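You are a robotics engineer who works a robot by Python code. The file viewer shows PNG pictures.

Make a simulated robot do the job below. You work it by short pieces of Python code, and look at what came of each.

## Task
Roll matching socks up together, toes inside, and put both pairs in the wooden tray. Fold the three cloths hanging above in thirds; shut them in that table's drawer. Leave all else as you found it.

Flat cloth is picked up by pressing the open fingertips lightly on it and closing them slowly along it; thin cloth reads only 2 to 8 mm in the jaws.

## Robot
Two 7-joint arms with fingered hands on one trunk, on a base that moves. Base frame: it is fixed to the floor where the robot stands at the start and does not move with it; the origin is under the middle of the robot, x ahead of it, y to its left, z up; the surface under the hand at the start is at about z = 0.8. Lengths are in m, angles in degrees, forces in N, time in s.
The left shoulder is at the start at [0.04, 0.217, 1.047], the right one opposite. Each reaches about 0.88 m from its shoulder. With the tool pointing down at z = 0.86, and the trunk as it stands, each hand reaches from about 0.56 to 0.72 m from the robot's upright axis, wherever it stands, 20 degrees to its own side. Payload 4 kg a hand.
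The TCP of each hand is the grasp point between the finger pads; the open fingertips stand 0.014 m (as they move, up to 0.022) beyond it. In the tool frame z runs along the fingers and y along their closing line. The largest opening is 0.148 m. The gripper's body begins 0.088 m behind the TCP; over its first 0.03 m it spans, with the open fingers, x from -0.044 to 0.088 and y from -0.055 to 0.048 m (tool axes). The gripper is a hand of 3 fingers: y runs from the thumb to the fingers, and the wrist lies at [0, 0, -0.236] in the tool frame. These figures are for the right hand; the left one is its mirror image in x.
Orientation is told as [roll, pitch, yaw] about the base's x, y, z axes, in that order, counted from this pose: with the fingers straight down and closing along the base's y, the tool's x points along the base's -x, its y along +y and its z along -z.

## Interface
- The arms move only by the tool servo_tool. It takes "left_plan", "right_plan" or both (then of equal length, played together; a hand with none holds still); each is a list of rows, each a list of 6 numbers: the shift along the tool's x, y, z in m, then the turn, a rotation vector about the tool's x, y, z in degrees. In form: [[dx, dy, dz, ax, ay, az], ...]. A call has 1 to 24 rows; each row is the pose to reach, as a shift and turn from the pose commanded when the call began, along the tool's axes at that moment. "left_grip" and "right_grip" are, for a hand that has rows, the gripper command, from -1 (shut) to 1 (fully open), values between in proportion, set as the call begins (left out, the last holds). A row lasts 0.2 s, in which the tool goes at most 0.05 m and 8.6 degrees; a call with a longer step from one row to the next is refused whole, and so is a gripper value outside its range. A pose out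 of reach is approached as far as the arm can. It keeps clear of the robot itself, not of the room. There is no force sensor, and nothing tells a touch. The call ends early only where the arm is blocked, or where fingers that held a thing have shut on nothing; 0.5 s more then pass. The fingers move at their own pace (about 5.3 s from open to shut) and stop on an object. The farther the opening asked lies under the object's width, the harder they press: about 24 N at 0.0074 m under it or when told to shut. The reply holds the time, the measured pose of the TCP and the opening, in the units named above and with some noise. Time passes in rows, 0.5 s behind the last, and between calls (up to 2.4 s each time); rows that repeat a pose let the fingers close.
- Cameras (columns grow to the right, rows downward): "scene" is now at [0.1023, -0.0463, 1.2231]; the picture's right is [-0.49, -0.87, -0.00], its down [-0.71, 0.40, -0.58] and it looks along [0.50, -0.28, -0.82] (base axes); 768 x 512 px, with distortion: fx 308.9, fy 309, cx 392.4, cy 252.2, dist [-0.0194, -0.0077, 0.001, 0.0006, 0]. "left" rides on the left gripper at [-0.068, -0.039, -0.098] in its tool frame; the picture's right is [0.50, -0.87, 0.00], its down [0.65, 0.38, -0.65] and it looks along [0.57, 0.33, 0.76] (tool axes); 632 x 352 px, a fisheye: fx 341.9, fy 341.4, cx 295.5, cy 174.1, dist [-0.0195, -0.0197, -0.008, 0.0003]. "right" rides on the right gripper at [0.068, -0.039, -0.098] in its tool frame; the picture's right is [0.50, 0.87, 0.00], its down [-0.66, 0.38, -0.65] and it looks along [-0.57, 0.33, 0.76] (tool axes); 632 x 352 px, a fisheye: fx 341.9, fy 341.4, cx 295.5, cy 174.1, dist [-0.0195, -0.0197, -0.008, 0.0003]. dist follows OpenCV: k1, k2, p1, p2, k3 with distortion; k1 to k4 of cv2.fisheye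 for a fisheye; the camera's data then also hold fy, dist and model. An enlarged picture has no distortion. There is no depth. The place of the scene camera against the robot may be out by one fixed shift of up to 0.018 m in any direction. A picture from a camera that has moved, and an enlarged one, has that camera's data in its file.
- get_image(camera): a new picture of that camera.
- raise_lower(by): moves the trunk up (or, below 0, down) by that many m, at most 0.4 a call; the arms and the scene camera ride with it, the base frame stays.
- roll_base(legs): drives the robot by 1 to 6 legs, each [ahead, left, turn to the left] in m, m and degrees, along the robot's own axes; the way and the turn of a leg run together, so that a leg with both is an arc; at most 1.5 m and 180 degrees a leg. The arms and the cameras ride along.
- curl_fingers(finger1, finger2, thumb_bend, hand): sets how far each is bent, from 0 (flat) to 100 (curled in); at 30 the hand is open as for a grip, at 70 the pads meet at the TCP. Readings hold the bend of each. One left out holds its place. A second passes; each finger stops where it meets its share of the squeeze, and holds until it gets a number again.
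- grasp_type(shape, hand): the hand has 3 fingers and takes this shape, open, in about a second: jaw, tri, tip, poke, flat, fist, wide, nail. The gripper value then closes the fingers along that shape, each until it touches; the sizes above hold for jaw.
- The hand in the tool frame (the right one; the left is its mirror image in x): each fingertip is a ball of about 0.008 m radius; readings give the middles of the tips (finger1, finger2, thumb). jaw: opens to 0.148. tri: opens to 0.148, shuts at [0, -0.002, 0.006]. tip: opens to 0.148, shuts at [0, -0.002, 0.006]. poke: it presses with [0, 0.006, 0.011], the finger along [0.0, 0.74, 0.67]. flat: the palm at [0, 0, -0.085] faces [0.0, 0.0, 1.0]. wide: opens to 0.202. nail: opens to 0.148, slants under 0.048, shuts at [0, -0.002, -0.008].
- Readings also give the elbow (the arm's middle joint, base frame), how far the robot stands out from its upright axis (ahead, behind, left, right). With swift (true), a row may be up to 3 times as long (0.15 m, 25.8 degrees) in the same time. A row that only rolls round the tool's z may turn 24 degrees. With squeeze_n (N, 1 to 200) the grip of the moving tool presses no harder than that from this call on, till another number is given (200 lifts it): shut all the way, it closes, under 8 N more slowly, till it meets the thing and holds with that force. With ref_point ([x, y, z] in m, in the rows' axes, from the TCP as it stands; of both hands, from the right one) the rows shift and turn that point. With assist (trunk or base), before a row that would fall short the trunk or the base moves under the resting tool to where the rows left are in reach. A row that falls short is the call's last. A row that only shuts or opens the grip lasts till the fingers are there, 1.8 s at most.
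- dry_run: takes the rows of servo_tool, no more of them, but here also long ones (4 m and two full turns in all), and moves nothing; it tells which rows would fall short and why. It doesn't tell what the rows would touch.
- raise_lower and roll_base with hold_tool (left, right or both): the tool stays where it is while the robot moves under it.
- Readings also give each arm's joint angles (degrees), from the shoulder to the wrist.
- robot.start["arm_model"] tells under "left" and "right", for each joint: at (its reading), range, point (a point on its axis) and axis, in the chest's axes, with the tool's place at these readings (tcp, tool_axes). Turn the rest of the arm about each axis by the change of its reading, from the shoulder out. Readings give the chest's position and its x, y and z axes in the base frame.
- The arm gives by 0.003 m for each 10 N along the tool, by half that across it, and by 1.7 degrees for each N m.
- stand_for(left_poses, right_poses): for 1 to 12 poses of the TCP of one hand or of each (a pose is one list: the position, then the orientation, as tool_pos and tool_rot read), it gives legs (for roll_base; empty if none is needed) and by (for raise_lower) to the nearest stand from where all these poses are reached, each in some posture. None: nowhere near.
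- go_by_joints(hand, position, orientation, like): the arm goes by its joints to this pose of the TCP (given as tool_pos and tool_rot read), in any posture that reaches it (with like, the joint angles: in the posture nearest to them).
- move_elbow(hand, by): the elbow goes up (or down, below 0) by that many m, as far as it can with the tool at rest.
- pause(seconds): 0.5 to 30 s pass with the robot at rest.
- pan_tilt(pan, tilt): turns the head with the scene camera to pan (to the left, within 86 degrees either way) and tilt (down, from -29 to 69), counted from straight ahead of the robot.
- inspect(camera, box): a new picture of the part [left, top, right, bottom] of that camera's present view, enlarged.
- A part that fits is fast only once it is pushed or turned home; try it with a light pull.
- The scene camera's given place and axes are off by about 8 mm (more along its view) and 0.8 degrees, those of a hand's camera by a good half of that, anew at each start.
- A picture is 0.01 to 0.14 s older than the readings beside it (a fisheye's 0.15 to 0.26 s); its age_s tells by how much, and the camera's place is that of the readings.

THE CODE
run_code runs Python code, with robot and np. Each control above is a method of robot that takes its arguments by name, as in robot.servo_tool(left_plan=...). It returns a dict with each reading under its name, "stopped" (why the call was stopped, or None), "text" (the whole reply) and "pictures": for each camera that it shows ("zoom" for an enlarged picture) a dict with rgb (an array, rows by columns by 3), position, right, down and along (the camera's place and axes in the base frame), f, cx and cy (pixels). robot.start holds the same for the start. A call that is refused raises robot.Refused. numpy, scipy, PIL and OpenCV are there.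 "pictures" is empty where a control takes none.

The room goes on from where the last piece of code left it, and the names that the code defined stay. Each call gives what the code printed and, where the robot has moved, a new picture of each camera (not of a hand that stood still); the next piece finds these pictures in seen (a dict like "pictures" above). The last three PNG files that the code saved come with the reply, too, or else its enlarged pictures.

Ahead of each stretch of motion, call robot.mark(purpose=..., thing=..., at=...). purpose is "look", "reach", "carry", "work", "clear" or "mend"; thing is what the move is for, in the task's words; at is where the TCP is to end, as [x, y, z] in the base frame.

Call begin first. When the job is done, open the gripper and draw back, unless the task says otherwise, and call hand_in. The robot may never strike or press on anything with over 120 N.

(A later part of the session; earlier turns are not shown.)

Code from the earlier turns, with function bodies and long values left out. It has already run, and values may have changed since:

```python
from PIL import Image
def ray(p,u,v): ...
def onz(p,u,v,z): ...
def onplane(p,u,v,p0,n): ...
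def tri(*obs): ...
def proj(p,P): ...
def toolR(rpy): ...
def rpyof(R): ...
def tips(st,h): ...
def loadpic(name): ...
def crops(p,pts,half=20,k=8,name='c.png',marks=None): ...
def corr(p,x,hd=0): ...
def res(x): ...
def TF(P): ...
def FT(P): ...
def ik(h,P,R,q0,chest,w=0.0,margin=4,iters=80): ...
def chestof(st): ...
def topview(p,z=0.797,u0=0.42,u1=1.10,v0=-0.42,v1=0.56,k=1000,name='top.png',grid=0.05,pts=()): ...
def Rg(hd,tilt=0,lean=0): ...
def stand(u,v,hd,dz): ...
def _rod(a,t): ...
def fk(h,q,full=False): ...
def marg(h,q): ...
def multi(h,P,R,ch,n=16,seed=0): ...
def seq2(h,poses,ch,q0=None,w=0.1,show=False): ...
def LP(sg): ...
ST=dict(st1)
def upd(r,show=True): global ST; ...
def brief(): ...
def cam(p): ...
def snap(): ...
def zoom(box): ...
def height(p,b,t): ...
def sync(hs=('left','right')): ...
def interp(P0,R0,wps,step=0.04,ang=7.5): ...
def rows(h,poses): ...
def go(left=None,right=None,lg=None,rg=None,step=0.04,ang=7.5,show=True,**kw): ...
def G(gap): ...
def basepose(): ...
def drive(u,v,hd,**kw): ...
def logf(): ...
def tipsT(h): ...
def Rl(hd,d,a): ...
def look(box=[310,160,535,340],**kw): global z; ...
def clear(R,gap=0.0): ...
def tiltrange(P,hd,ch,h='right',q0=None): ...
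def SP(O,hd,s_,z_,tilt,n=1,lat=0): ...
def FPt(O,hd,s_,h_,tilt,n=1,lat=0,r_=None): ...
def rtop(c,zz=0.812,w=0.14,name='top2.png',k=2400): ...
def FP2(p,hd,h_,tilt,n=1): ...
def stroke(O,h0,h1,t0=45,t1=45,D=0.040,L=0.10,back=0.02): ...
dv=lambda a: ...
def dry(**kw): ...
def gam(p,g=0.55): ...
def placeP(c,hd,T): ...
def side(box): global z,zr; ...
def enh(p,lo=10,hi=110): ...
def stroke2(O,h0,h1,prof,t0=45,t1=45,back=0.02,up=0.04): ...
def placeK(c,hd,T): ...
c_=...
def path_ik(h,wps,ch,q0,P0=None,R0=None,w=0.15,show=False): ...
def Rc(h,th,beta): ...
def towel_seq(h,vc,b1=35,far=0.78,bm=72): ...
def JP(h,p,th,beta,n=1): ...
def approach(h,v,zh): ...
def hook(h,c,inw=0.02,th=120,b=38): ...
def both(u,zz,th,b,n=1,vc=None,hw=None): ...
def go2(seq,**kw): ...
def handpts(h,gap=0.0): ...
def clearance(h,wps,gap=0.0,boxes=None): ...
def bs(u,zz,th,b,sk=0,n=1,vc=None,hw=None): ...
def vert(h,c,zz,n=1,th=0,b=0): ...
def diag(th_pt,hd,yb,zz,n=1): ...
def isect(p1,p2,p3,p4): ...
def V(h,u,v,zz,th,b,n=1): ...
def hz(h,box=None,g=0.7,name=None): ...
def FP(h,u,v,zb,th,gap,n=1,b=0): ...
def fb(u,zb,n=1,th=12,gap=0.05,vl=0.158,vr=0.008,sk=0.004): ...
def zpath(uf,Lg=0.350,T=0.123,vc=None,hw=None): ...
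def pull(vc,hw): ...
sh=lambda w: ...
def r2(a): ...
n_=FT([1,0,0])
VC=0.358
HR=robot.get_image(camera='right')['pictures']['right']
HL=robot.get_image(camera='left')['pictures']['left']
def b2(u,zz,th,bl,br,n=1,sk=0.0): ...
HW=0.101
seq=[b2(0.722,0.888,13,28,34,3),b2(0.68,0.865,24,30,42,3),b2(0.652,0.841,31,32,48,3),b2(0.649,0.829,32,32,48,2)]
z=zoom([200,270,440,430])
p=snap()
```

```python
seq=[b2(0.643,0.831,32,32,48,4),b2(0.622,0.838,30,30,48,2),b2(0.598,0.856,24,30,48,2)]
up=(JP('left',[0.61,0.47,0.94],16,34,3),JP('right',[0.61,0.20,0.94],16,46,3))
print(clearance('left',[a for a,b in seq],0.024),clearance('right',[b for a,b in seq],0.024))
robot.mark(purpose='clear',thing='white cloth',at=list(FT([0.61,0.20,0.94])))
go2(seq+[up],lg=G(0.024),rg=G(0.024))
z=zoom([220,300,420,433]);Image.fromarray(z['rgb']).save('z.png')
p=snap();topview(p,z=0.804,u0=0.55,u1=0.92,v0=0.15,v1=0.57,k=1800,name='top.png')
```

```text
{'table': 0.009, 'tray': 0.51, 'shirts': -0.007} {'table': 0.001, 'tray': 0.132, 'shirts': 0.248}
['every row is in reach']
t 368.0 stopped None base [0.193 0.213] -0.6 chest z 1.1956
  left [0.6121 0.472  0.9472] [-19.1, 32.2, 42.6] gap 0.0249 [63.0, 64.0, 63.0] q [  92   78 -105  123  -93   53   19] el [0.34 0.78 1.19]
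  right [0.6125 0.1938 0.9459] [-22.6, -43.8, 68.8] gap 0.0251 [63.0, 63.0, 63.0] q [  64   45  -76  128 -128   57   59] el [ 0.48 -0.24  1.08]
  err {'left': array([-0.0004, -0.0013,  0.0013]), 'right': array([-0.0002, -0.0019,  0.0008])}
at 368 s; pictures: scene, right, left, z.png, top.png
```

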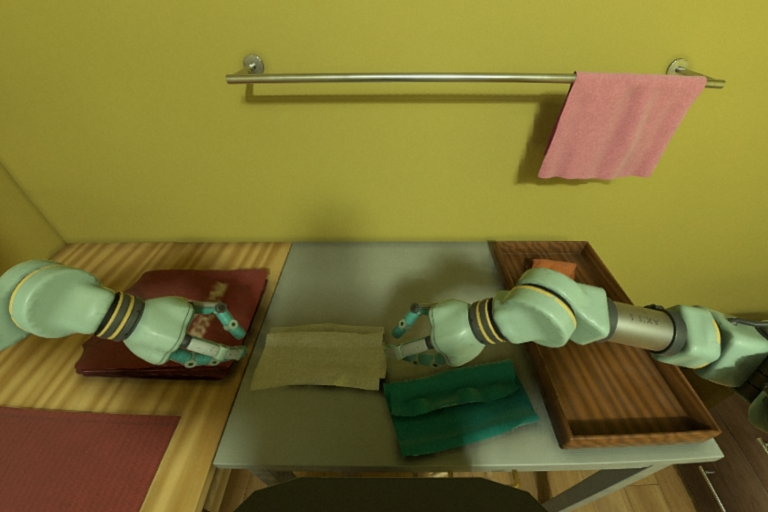

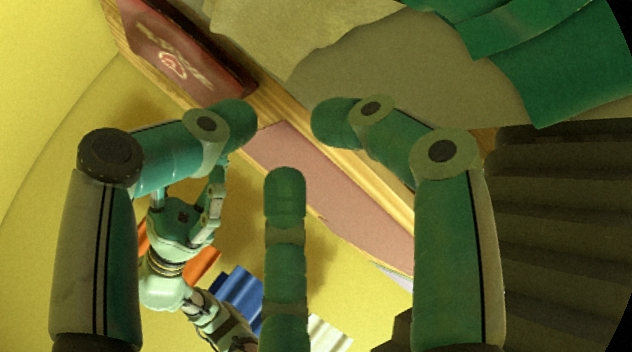

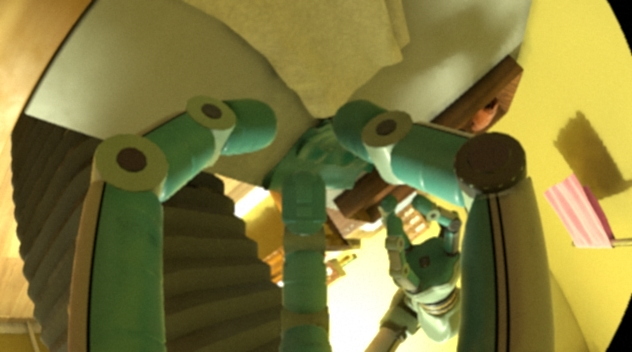

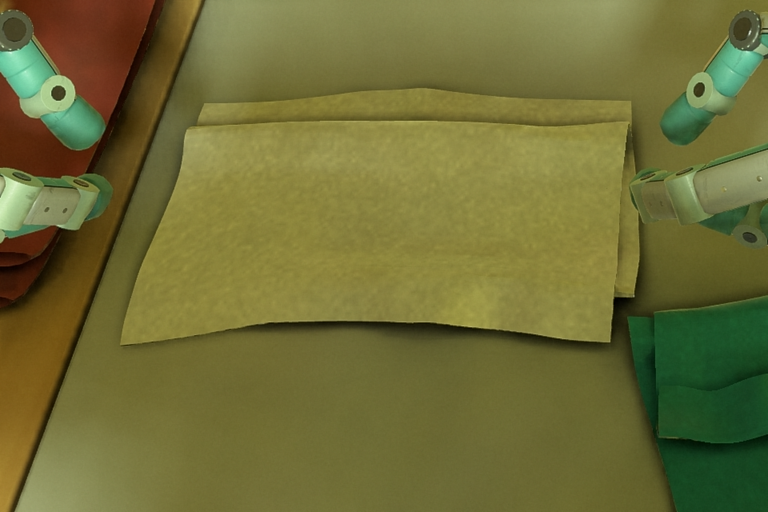

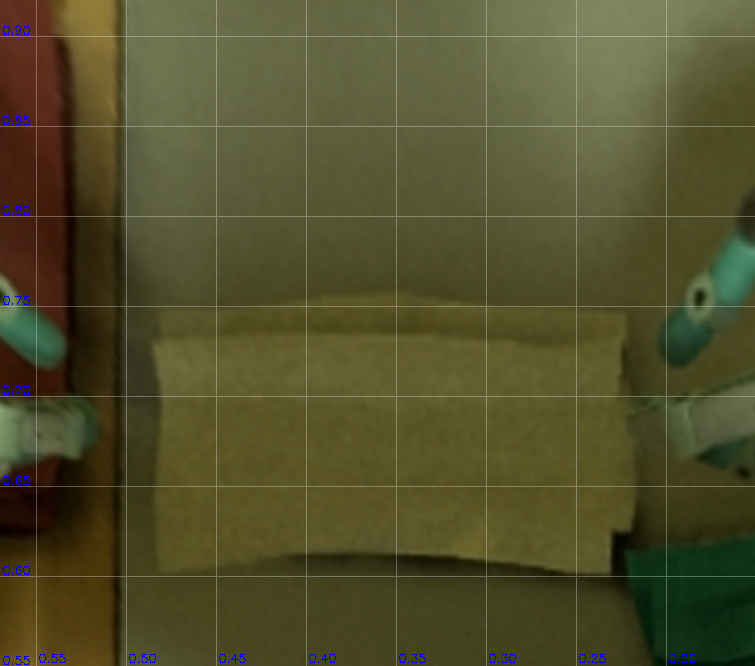

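```python
bp=basepose();tgt=np.array([0.192,-0.105]);db=tgt-bp[:2]
PL=approach('left',-0.137,1.082);PR=approach('right',-0.333,1.085)
sh=lambda w:([w[0][0]-db[0],w[0][1]-db[1],w[0][2]],w[1],4)
def hook2(h,c,inw=0.023,b=38):
    sg=-1 if h=='right' else 1;u,v,zz=c;v=v-sg*inw
    return [JP(h,[u-0.005,v,zz-0.026],120,b,2),JP(h,[u+0.031,v,zz-0.02],122,b,2),JP(h,[u+0.031,v,zz+0.013],124,b,2),JP(h,[u+0.012,v,zz+0.015],124,b,2),JP(h,[u-0.005,v,zz+0.018],122,b,2)]
ch=stand(tgt[0],tgt[1],-0.5,0.15)
for h,P_,c in(('left',PL,(0.936,-0.114,1.082)),('right',PR,(0.929,-0.355,1.085))): print(path_ik(h,P_+hook2(h,c),ch,ST[h+'_joint angles'],w=0.05))
robot.mark(purpose='reach',thing='pink cloth',at=list(FT([0.89,-0.333,1.06])))
go2([(sh(PL[0]),sh(PR[0]))],show=False)
drive(tgt[0],0.05,-0.5) if False else None
p=snap();Image.fromarray(gam(p,0.6)['rgb']).save('z.png')
print(np.round(TF(onz(p,760,400,0.75)),2),np.round(TF(onz(p,700,425,0.0)),2))
```

```text
(21, array([  59,   16,  -67,   63, -114,  -30,  -14]), np.float64(0.98))
(18, array([  44,   23,  -13,   59,  -53,   51, -134]), np.float64(0.96))
['every row is in reach']
[ 0.58 -0.58  0.75] [ 0.78 -1.11  0.  ]
at 371 s; pictures: scene, right, left, z.png
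```

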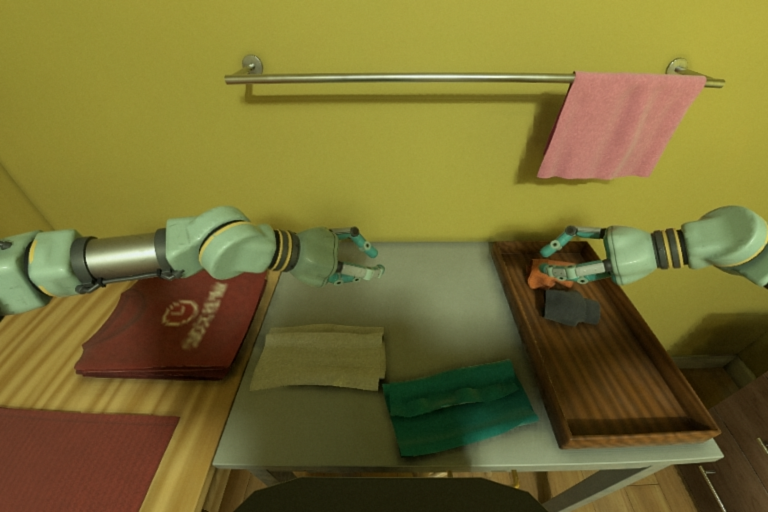

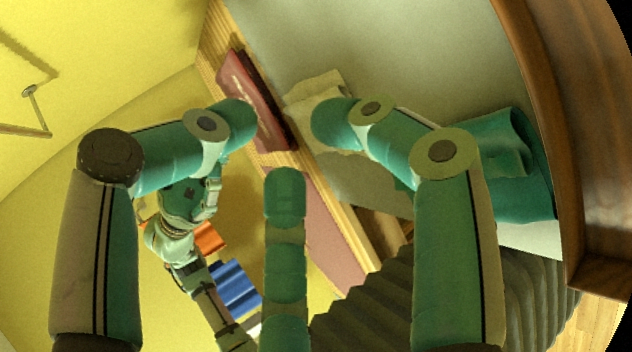

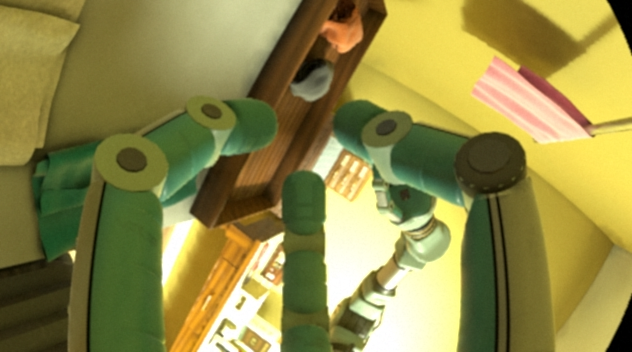

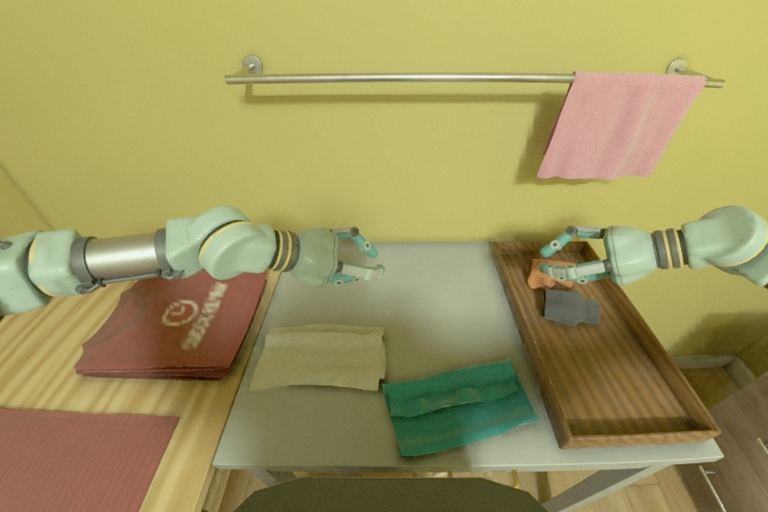

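```python
q=dict(p);q['position']=np.array(p['position'])+FT([0.158-0.193,0.048-0.213,0])
b0=TF(onz(q,630,428,0.0));print('bottom',np.round(b0,2))
for zz in(0.6,0.7,0.8,0.9,1.0): print(zz,np.round(TF(onz(q,750,333,zz)),2))
print(np.round(TF(ST['right_elbow']),2),ST['stands out'])
```

```text
bottom [ 0.75 -0.96  0.  ]
0.6 [ 0.81 -1.07  0.6 ]
0.7 [ 0.74 -0.93  0.7 ]
0.8 [ 0.68 -0.79  0.8 ]
0.9 [ 0.62 -0.65  0.9 ]
1.0 [ 0.55 -0.51  1.  ]
[ 0.37 -0.34  1.14] [0.59, 0.28, 0.52, 0.62]
at 371 s; pictures: none, as the robot has not moved
```

```python
drive(tgt[0],tgt[1],-0.5)
for h in('right','left'): upd(robot.curl_fingers(finger1=69,finger2=69,thumb_bend=34,hand=h),False)
go2(list(zip(PL[1:],PR[1:])))
HL=robot.get_image(camera='left')['pictures']['left'];HR=robot.get_image(camera='right')['pictures']['right']
W4=zoom([345,110,555,250]);Image.fromarray(W4['rgb']).save('w4.png')
```

```text
t 374.0 stopped None base [ 0.193 -0.106] 0.0 chest z 1.1961
  left [ 0.7327 -0.0696  1.0158] [-46.2, 37.2, 20.9] gap 0.0249 [63.0, 64.0, 63.0] q [  88   46  -97  114 -115   31   54] el [0.51 0.35 1.18]
  right [ 0.7342 -0.3954  1.0151] [-46.6, -37.7, 85.9] gap 0.0251 [63.0, 63.0, 63.0] q [ 64  70 -64  96 -72  59 -24] el [ 0.37 -0.65  1.14]
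['every row is in reach']
t 380.7 stopped None base [ 0.193 -0.106] 0.0 chest z 1.1963
  left [ 0.8843 -0.1316  1.0582] [-111.6, -18.1, 14.6] gap 0.0686 [69.0, 69.0, 35.0] q [  47   18  -54   77 -140  -17   -5] el [0.51 0.2  0.97]
  right [ 0.8841 -0.3356  1.0619] [-111.2, 18.2, 91.8] gap 0.0676 [69.0, 69.0, 35.0] q [  37   31  -20   70  -46   47 -131] el [ 0.45 -0.5   0.96]
  err {'left': array([ 0.0001,  0.0014, -0.0002]), 'right': array([-0.0001,  0.0014,  0.0005])}
at 381 s; pictures: scene, right, left, w4.png
```

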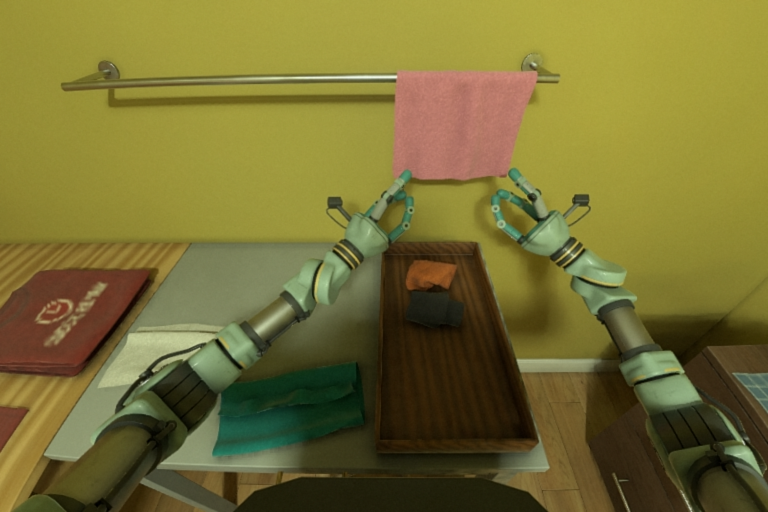

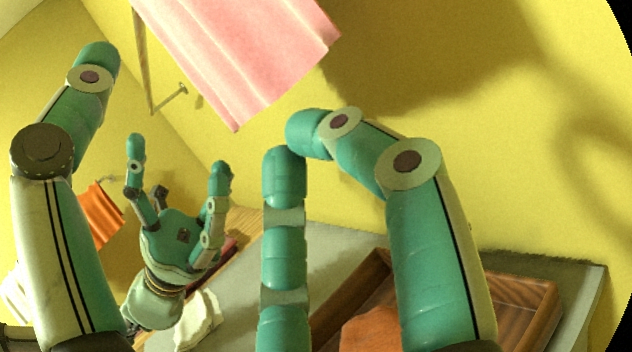

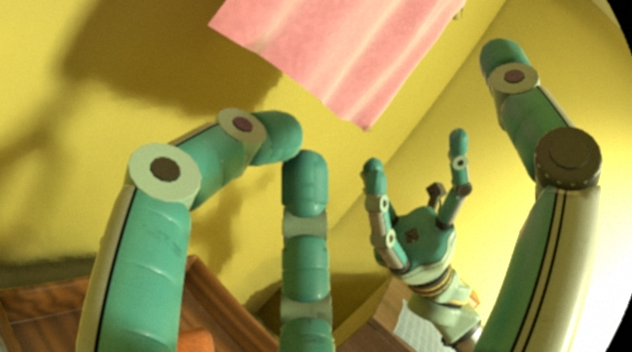

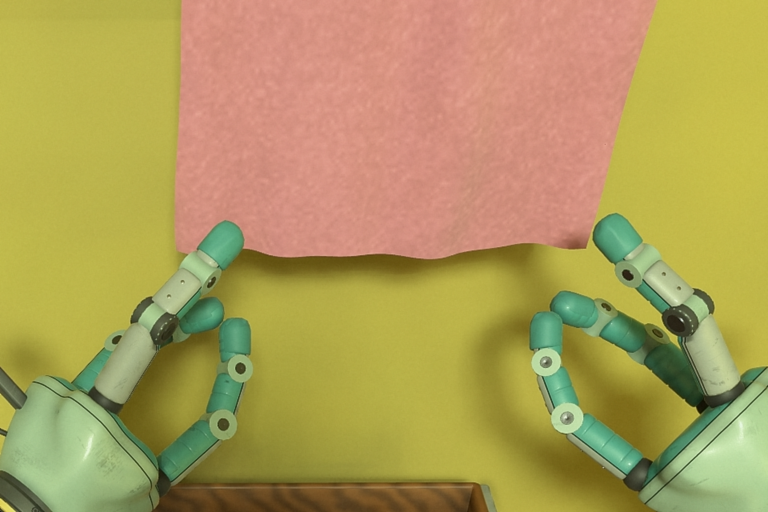

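```python
xl,e=tri((HL,208,25),(HR,235,133));print(np.round(TF(xl),4),e,np.round(TF(tri((HL,208,25),(HR,235,133),(W4,176,252))[0]),4))
xr,e=tri((HR,341,35),(HL,366,130));print(np.round(TF(xr),4),e,np.round(TF(tri((HR,341,35),(HL,366,130),(W4,587,248))[0]),4))
cl_,cr_=TF(xl),TF(xr)
assert np.linalg.norm(cl_-[0.936,-0.114,1.082])<0.012 and np.linalg.norm(cr_-[0.929,-0.355,1.085])<0.012
PL=hook2('left',cl_+[0.002,0,-0.002]);PR=hook2('right',cr_+[0.004,0,-0.002])
go2(list(zip(PL,PR)))
W4=zoom([345,110,555,250]);Image.fromarray(W4['rgb']).save('w4.png')
```

```text
[ 0.9353 -0.1058  1.0813] [0.0019, 0.0019] [ 0.9353 -0.1117  1.08  ]
[ 0.9259 -0.3493  1.0897] [0.0003, 0.0003] [ 0.9239 -0.3526  1.088 ]
['every row is in reach']
t 384.1 stopped None base [ 0.193 -0.106] 0.0 chest z 1.1963
  left [ 0.9263 -0.1241  1.0984] [-116.2, -19.2, 19.6] gap 0.0686 [69.0, 69.0, 35.0] q [  54   14  -54   67 -136  -23   -5] el [0.53 0.18 1.  ]
  right [ 0.919  -0.3287  1.1073] [-116.2, 19.1, 86.6] gap 0.0676 [69.0, 69.0, 35.0] q [  43   26  -18   65  -46   45 -133] el [ 0.48 -0.47  0.98]
  err {'left': array([0.0002, 0.001 , 0.0002]), 'right': array([0.0002, 0.0012, 0.0007])}
at 384 s; pictures: scene, right, left, w4.png
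```

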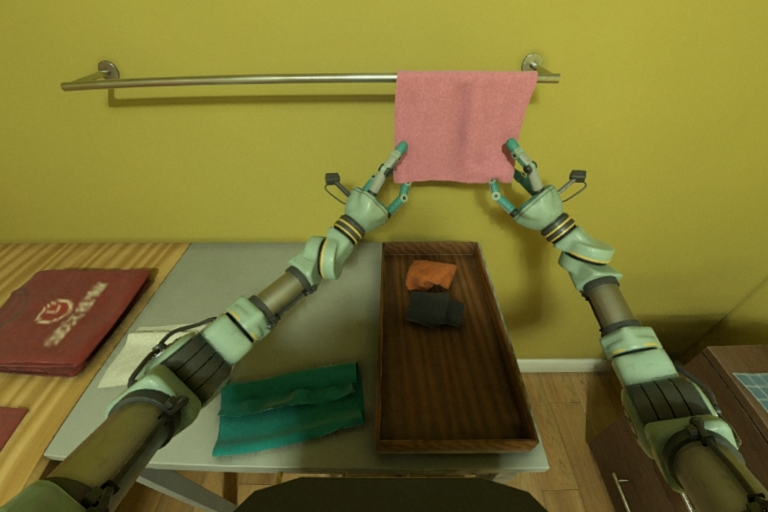

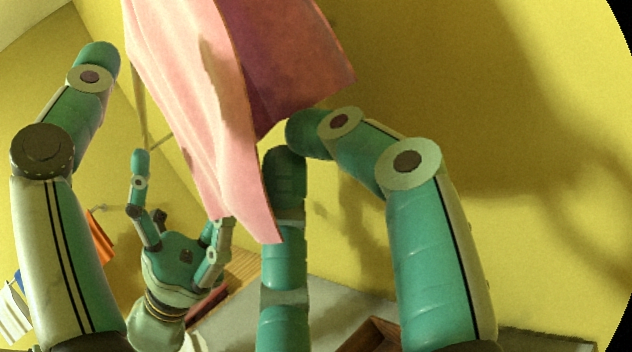

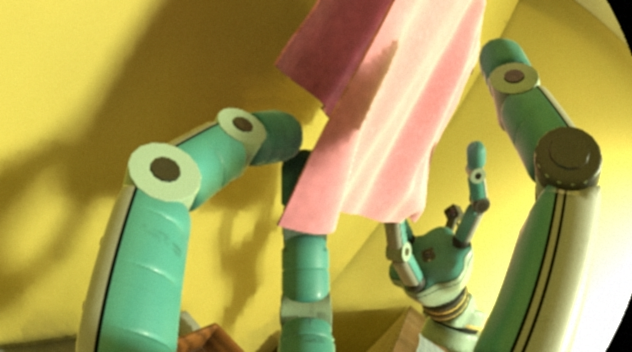

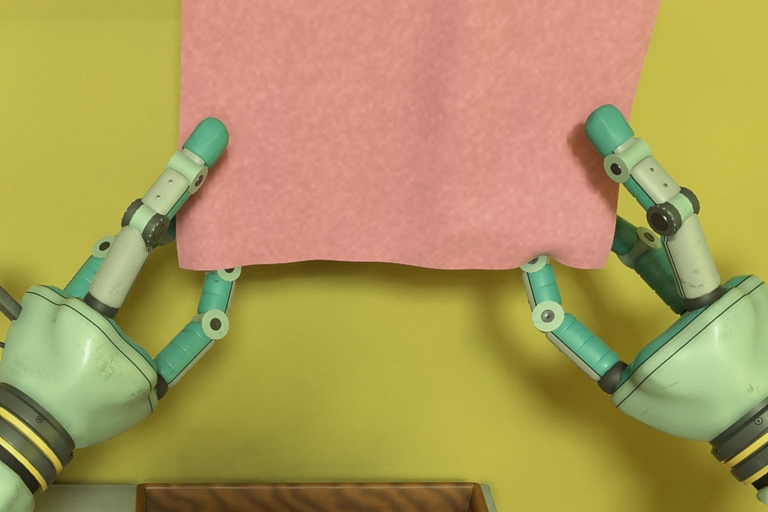

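```python
upd(robot.curl_fingers(finger1=70,finger2=70,thumb_bend=74,hand='left'),False)
upd(robot.curl_fingers(finger1=70,finger2=70,thumb_bend=74,hand='right'))
VC=-0.2275;HW=0.099
robot.mark(purpose='carry',thing='pink cloth',at=list(FT([0.65,-0.29,1.255])))
go2([both(0.90,1.118,118,45,2),both(0.84,1.16,112,55,3)],lg=-1,rg=-1)
zr=hz('right',[170,40,410,280],1.0);zl=hz('left',[190,40,430,280],1.0)
W4=zoom([340,60,560,207]);Image.fromarray(W4['rgb']).save('w4.png')
```

```text
t 386.9 stopped None base [ 0.193 -0.106] 0.0 chest z 1.1963
  left [ 0.926  -0.1241  1.0988] [-116.2, -19.2, 19.6] gap 0.0004 [69.0, 69.0, 69.0] q [  53   15  -54   67 -136  -23   -5] el [0.53 0.18 1.  ]
  right [ 0.9189 -0.3287  1.1074] [-116.3, 19.1, 86.6] gap 0.0015 [69.0, 69.0, 69.0] q [  43   26  -18   65  -46   45 -133] el [ 0.48 -0.47  0.98]
['every row is in reach']
t 388.6 stopped None base [ 0.193 -0.106] 0.0 chest z 1.1954
  left [ 0.8357 -0.1224  1.1625] [-103.0, -17.8, 0.2] gap 0.0 [70.0, 70.0, 69.0] q [  64   32  -65   96 -131   -1    2] el [0.53 0.28 1.07]
  right [ 0.8356 -0.3301  1.1629] [-103.0, 17.9, 106.0] gap 0.0 [70.0, 70.0, 70.0] q [  48   47  -32   84  -46   45 -106] el [ 0.44 -0.58  1.04]
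  err {'left': array([0.0004, 0.0012, 0.0001]), 'right': array([0.0003, 0.0013, 0.0005])}
at 389 s; pictures: scene, right, left, zr.png, zl.png, w4.png
```

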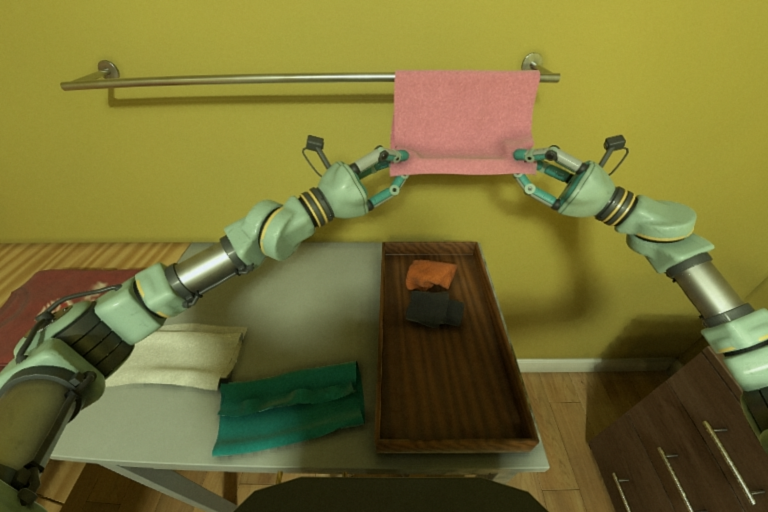

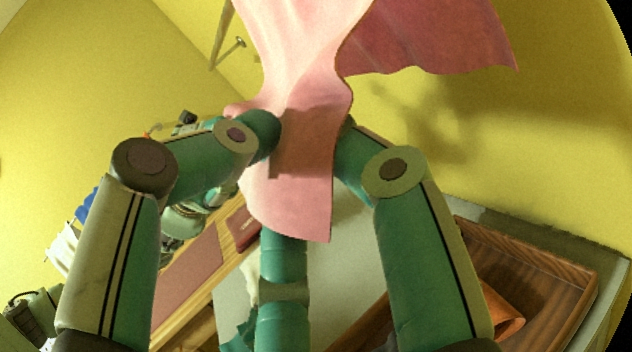

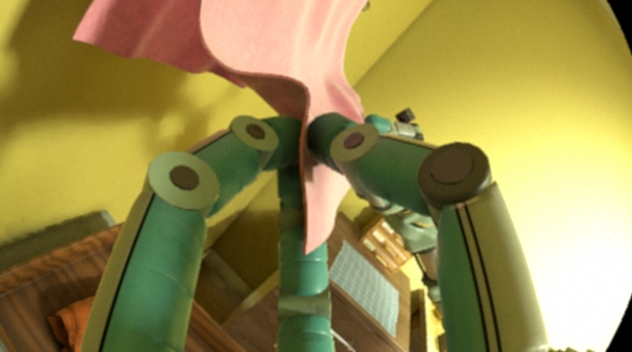

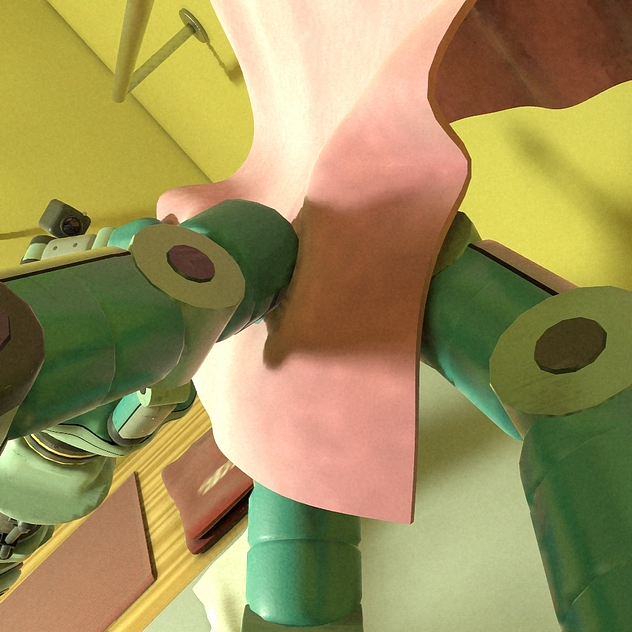

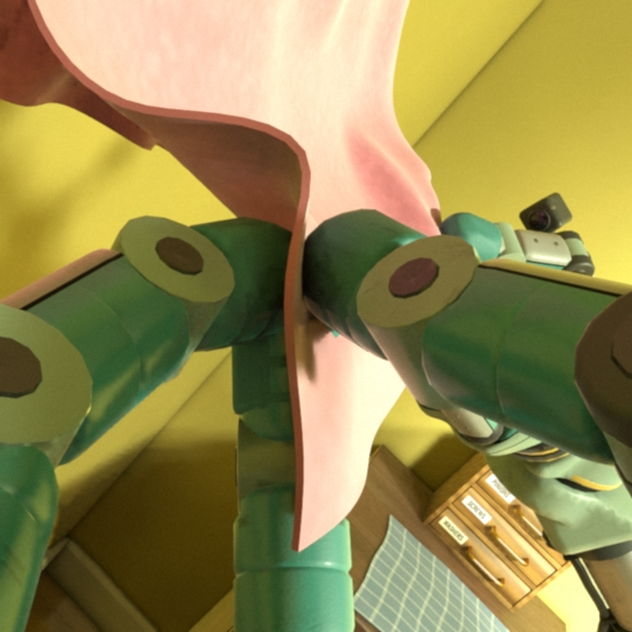

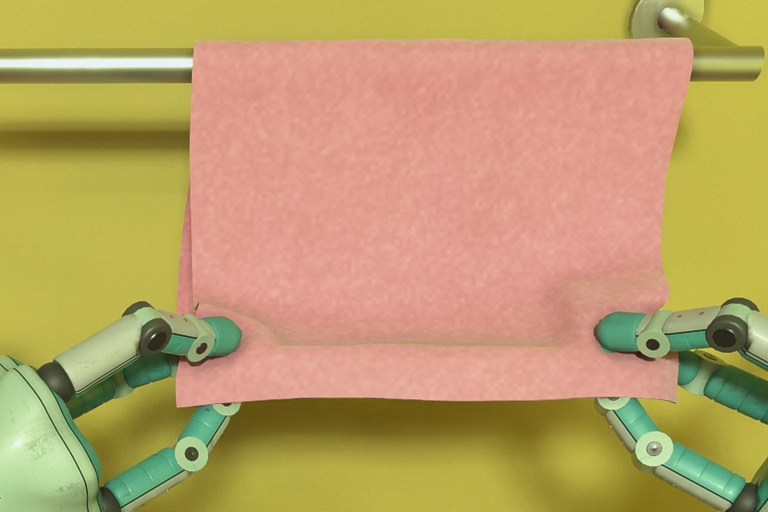

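```python
go2([both(0.76,1.222,88,64,4,vc=-0.222),both(0.688,1.25,54,64,5,vc=-0.21),both(0.65,1.255,40,60,3,vc=-0.19)])
robot.mark(purpose='carry',thing='pink cloth',at=list(FT([0.65,-0.12,1.255])))
drive(0.193,0.06,0)
z=zoom([200,130,500,430]);Image.fromarray(z['rgb']).save('z.png')
```

```text
['every row is in reach']
t 391.7 stopped None base [ 0.193 -0.106] 0.0 chest z 1.1931
  left [ 0.6507 -0.0849  1.2607] [-59.0, 41.8, 5.2] gap 0.0 [71.0, 70.0, 69.0] q [ 99  48 -68 122 -95  51  45] el [0.49 0.37 1.25]
  right [ 0.6516 -0.2927  1.2608] [-59.1, -41.8, 100.9] gap 0.0 [70.0, 71.0, 70.0] q [ 94  69 -63 112 -67  64   4] el [ 0.38 -0.65  1.22]
  err {'left': array([-0.0004,  0.0009,  0.0008]), 'right': array([0.0004, 0.0015, 0.0009])}
t 394.0 stopped None base [0.195 0.062] -0.2 chest z 1.1952
  left [0.651  0.078  1.2603] [-59.0, 41.7, 5.1] gap 0.0 [71.0, 70.0, 69.0] q [ 99  48 -68 122 -95  51  45] el [0.49 0.53 1.25]
  right [ 0.6516 -0.1299  1.2606] [-59.2, -41.7, 101.1] gap 0.0 [70.0, 71.0, 70.0] q [ 95  70 -64 113 -66  63   3] el [ 0.38 -0.49  1.22]
at 394 s; pictures: scene, right, left, z.png
```

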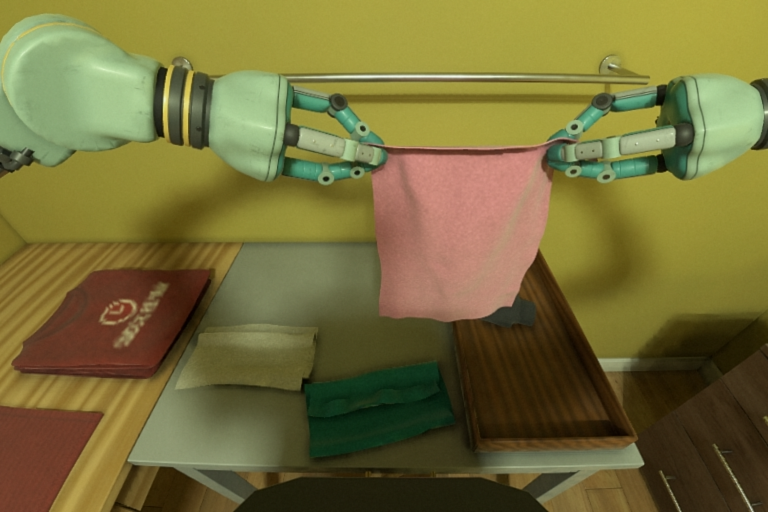

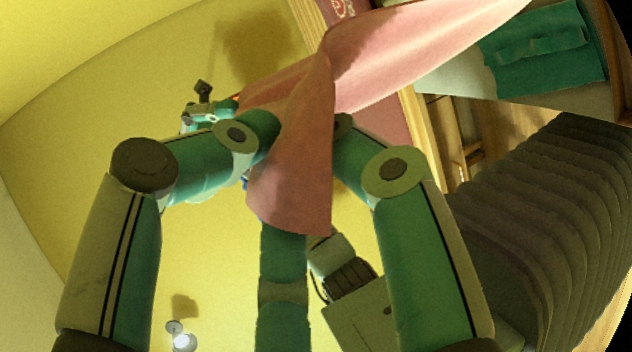

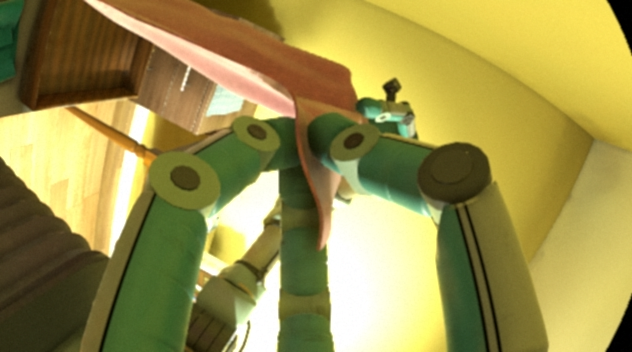

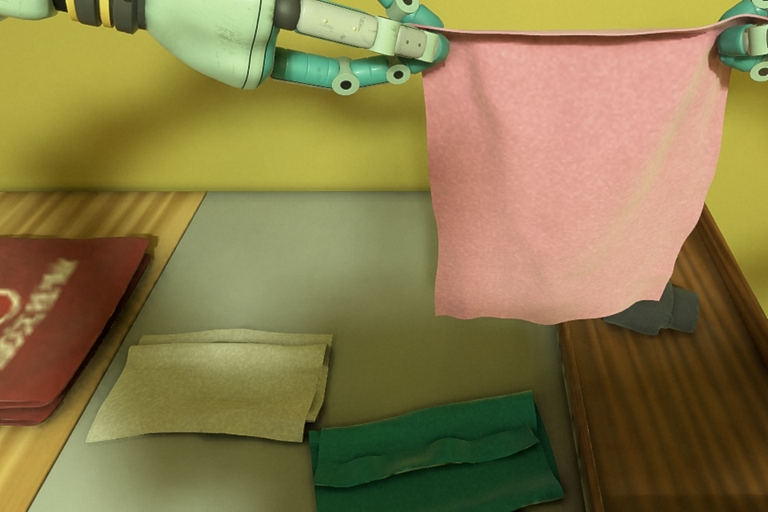

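```python
z=zoom([340,130,580,340])
Image.fromarray(z['rgb']).save('z0.png')
print([np.round(TF(onplane(p_,a,b,n_*0.66,n_)),3) for p_ in[cam(seen['scene'])] for a,b in[(379,316),(512,306)]])
VC=0.095;HW=0.100;LG=0.340
land,rv1,rv2,fin=zpath(0.812,Lg=LG)
seq=[both(0.74,1.24,36,56,4,vc=0.06)]+land+[both(0.82-0.122-0.013,0.80+LG-0.122,16,26,4)]
print(clearance('right',[b for a,b in seq],0,{'rail':([0.93,-0.45,1.255],[1.07,0.55,1.29])}))
robot.mark(purpose='work',thing='pink cloth',at=list(FT([0.685,VC-HW,1.018])))
go2(seq)
z=zoom([280,220,520,400]);Image.fromarray(z['rgb']).save('z.png')
HR=robot.get_image(camera='right')['pictures']['right'];HL=robot.get_image(camera='left')['pictures']['left']
```

```text
[array([0.66 , 0.074, 0.959]), array([ 0.66 , -0.15 ,  0.984])]
{'table': 0.207, 'rail': 0.028}
['every row is in reach']
t 404.8 stopped None base [0.195 0.062] -0.2 chest z 1.1988
  left [0.6875 0.1984 1.0239] [-17.5, 25.2, 45.4] gap 0.0 [71.0, 70.0, 70.0] q [  92   52  -87  117 -110   74   42] el [0.48 0.54 1.21]
  right [ 0.687  -0.0068  1.0238] [-17.6, -24.9, 60.8] gap 0.0 [70.0, 71.0, 70.0] q [  99   40  -96  117 -112   68   56] el [ 0.53 -0.37  1.24]
  err {'left': array([ 0.0002,  0.0008, -0.0004]), 'right': array([-0.0003,  0.0008, -0.0005])}
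at 405 s; pictures: scene, right, left, z0.png, z.png
```

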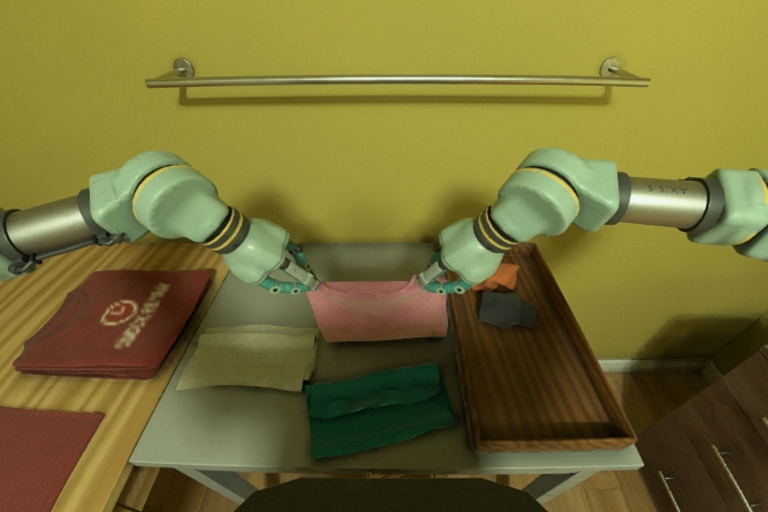

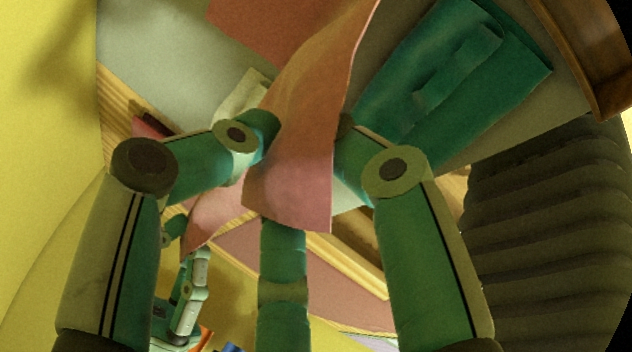

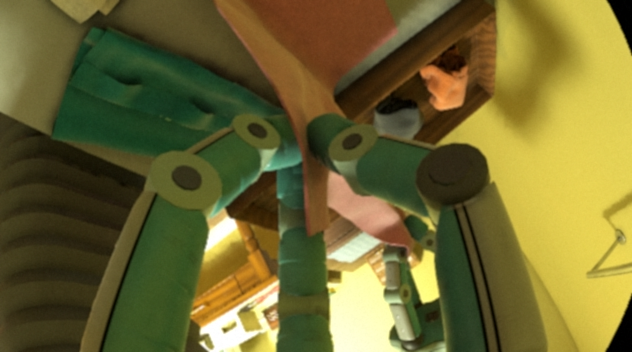

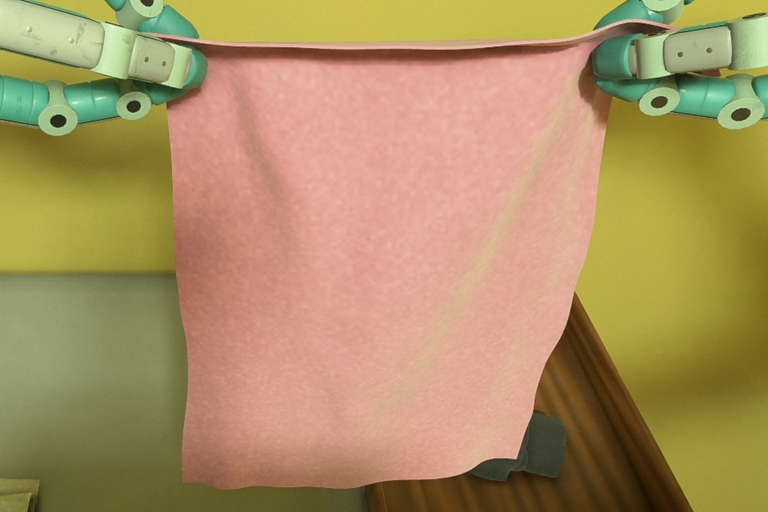

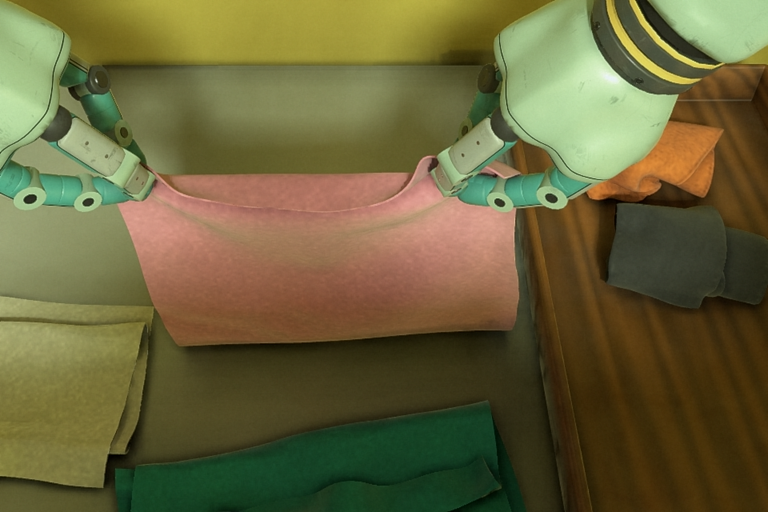

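```python
print('farR',np.round(TF(onz(HL,397,35,0.802)),3),'farL',np.round(TF(onz(HR,205,19,0.802)),3))
print('side',np.round(TF(onz(HL,335,88,0.802)),3),np.round(TF(onz(HR,280,66,0.802)),3))
for zz in(0.803,0.812):print([np.round(TF(onz(z,a,b,zz)),3) for a,b in[(180,346),(512,330)]])
```

```text
farR [ 0.846 -0.055  0.802] farL [0.839 0.206 0.802]
side [ 0.732 -0.065  0.802] [0.724 0.191 0.802]
[array([0.71 , 0.195, 0.803]), array([ 0.723, -0.065,  0.803])]
[array([0.705, 0.193, 0.812]), array([ 0.717, -0.063,  0.812])]
at 405 s; pictures: none, as the robot has not moved
```

```python
VC=0.087;HW=0.101
seq=[b2(0.76,0.966,10,26,26,4,0.003),b2(0.83,0.913,5,26,24,3,0.005),b2(0.855,0.888,4,26,22,2,0.005)]
fin=[b2(0.822,0.885,14,26,20,3,0.005),b2(0.78,0.865,25,28,19,3,0.005),b2(0.751,0.841,32,30,18,3,0.005),b2(0.748,0.831,33,30,18,2,0.005)]
c_=clearance('right',[b for a,b in seq+fin]);print(c_);assert c_['tray']>0.008
dry(left=[a for a,b in seq+fin],right=[b for a,b in seq+fin])
robot.mark(purpose='work',thing='pink cloth',at=list(FT([0.86,VC-HW,0.888])))
go2(seq)
z=zoom([280,230,490,370]);Image.fromarray(z['rgb']).save('z.png')
```

```text
{'table': 0.021, 'tray': 0.007, 'shirts': 0.505}
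Traceback (most recent call last):
  File "code158", line 4, in <module>
    c_=clearance('right',[b for a,b in seq+fin]);print(c_);assert c_['tray']>0.008
                                                                  ^^^^^^^^^^^^^^^^
AssertionError
at 405 s; pictures: none, as the robot has not moved
```

```python
VC=0.089
seq=[b2(0.76,0.966,10,26,26,4,0.003),b2(0.83,0.913,5,26,24,3,0.005),b2(0.855,0.888,4,26,20,2,0.005)]
fin=[b2(0.822,0.885,14,26,17,3,0.005),b2(0.78,0.865,25,28,14,3,0.005),b2(0.751,0.842,31,30,12,3,0.005),b2(0.748,0.832,32,30,12,2,0.005)]
c_=clearance('right',[b for a,b in seq+fin]);print(c_,clearance('right',[b for a,b in seq+fin],0.02));assert c_['tray']>0.008
dry(left=[a for a,b in seq+fin],right=[b for a,b in seq+fin])
robot.mark(purpose='work',thing='pink cloth',at=list(FT([0.86,VC-HW,0.888])))
go2(seq)
z=zoom([280,230,490,370]);Image.fromarray(z['rgb']).save('z.png')
```

```text
{'table': 0.023, 'tray': 0.013, 'shirts': 0.498} {'table': 0.019, 'tray': 0.006, 'shirts': 0.492}
['every row is in reach']
['every row is in reach']
t 408.0 stopped None base [0.195 0.062] -0.2 chest z 1.1988
  left [0.8551 0.1932 0.8926] [-4.5, 25.9, 51.1] gap 0.0 [71.0, 70.0, 70.0] q [ 81  24 -90  51 -94  80  -2] el [0.58 0.4  1.15]
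  right [ 0.8641 -0.0134  0.8932] [-4.3, -20.1, 54.5] gap 0.0 [70.0, 71.0, 70.0] q [ 85  13 -99  45 -92  78   4] el [ 0.59 -0.21  1.17]
  err {'left': array([ 0.0015,  0.0006, -0.0011]), 'right': array([ 0.0005,  0.0007, -0.0007])}
at 408 s; pictures: scene, right, left, z.png
```

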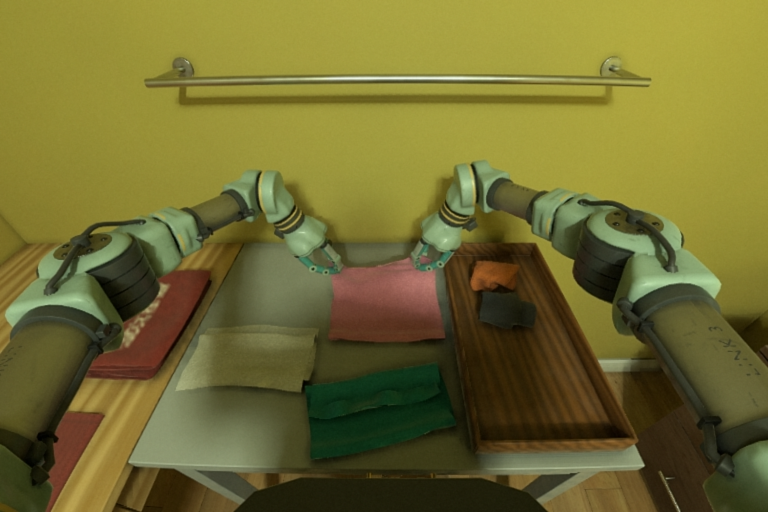

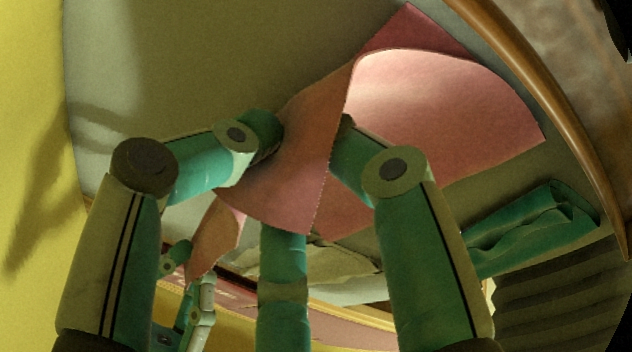

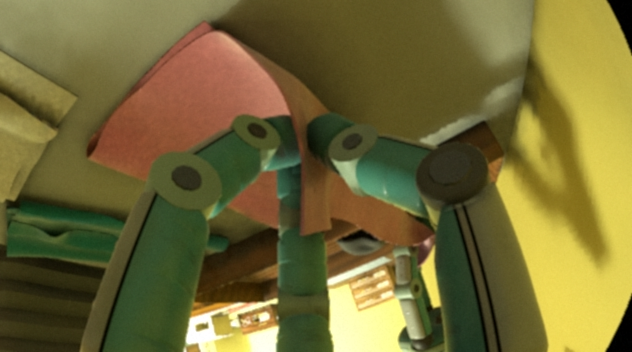

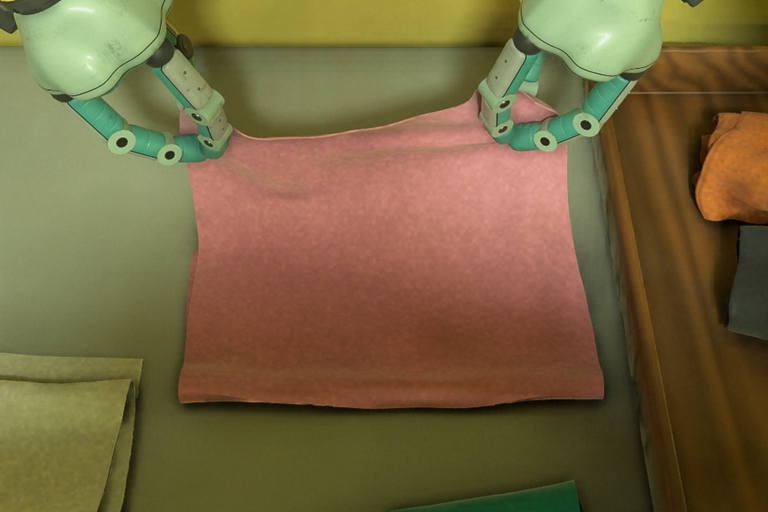

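```python
print([np.round(TF(onz(z,a,b,0.805)),3) for a,b in[(180,403),(400,408),(604,399)]])
robot.mark(purpose='work',thing='pink cloth',at=list(FT([0.753,VC-HW,0.832])))
go2(fin)
z=zoom([280,240,490,380]);Image.fromarray(z['rgb']).save('z.png')
p=snap();topview(p,z=0.804,u0=0.62,u1=0.95,v0=-0.13,v1=0.29,k=1800,name='top.png')
```

```text
[array([0.714, 0.193, 0.805]), array([0.709, 0.06 , 0.805]), array([ 0.715, -0.063,  0.805])]
['every row is in reach']
t 411.4 stopped None base [0.195 0.062] -0.2 chest z 1.1949
  left [0.7443 0.1934 0.8376] [-35.8, 25.1, 36.1] gap 0.0 [70.0, 70.0, 70.0] q [  65   49  -89  106 -137   42   49] el [0.47 0.53 1.08]
  right [ 0.7536 -0.013   0.8388] [-32.4, -9.9, 59.4] gap 0.0 [70.0, 70.0, 70.0] q [  85   28 -113  107 -157   64   80] el [ 0.56 -0.31  1.15]
  err {'left': array([ 0.0007,  0.0004, -0.0009]), 'right': array([ 0.0003,  0.0002, -0.0003])}
at 411 s; pictures: scene, right, left, z.png, top.png
```

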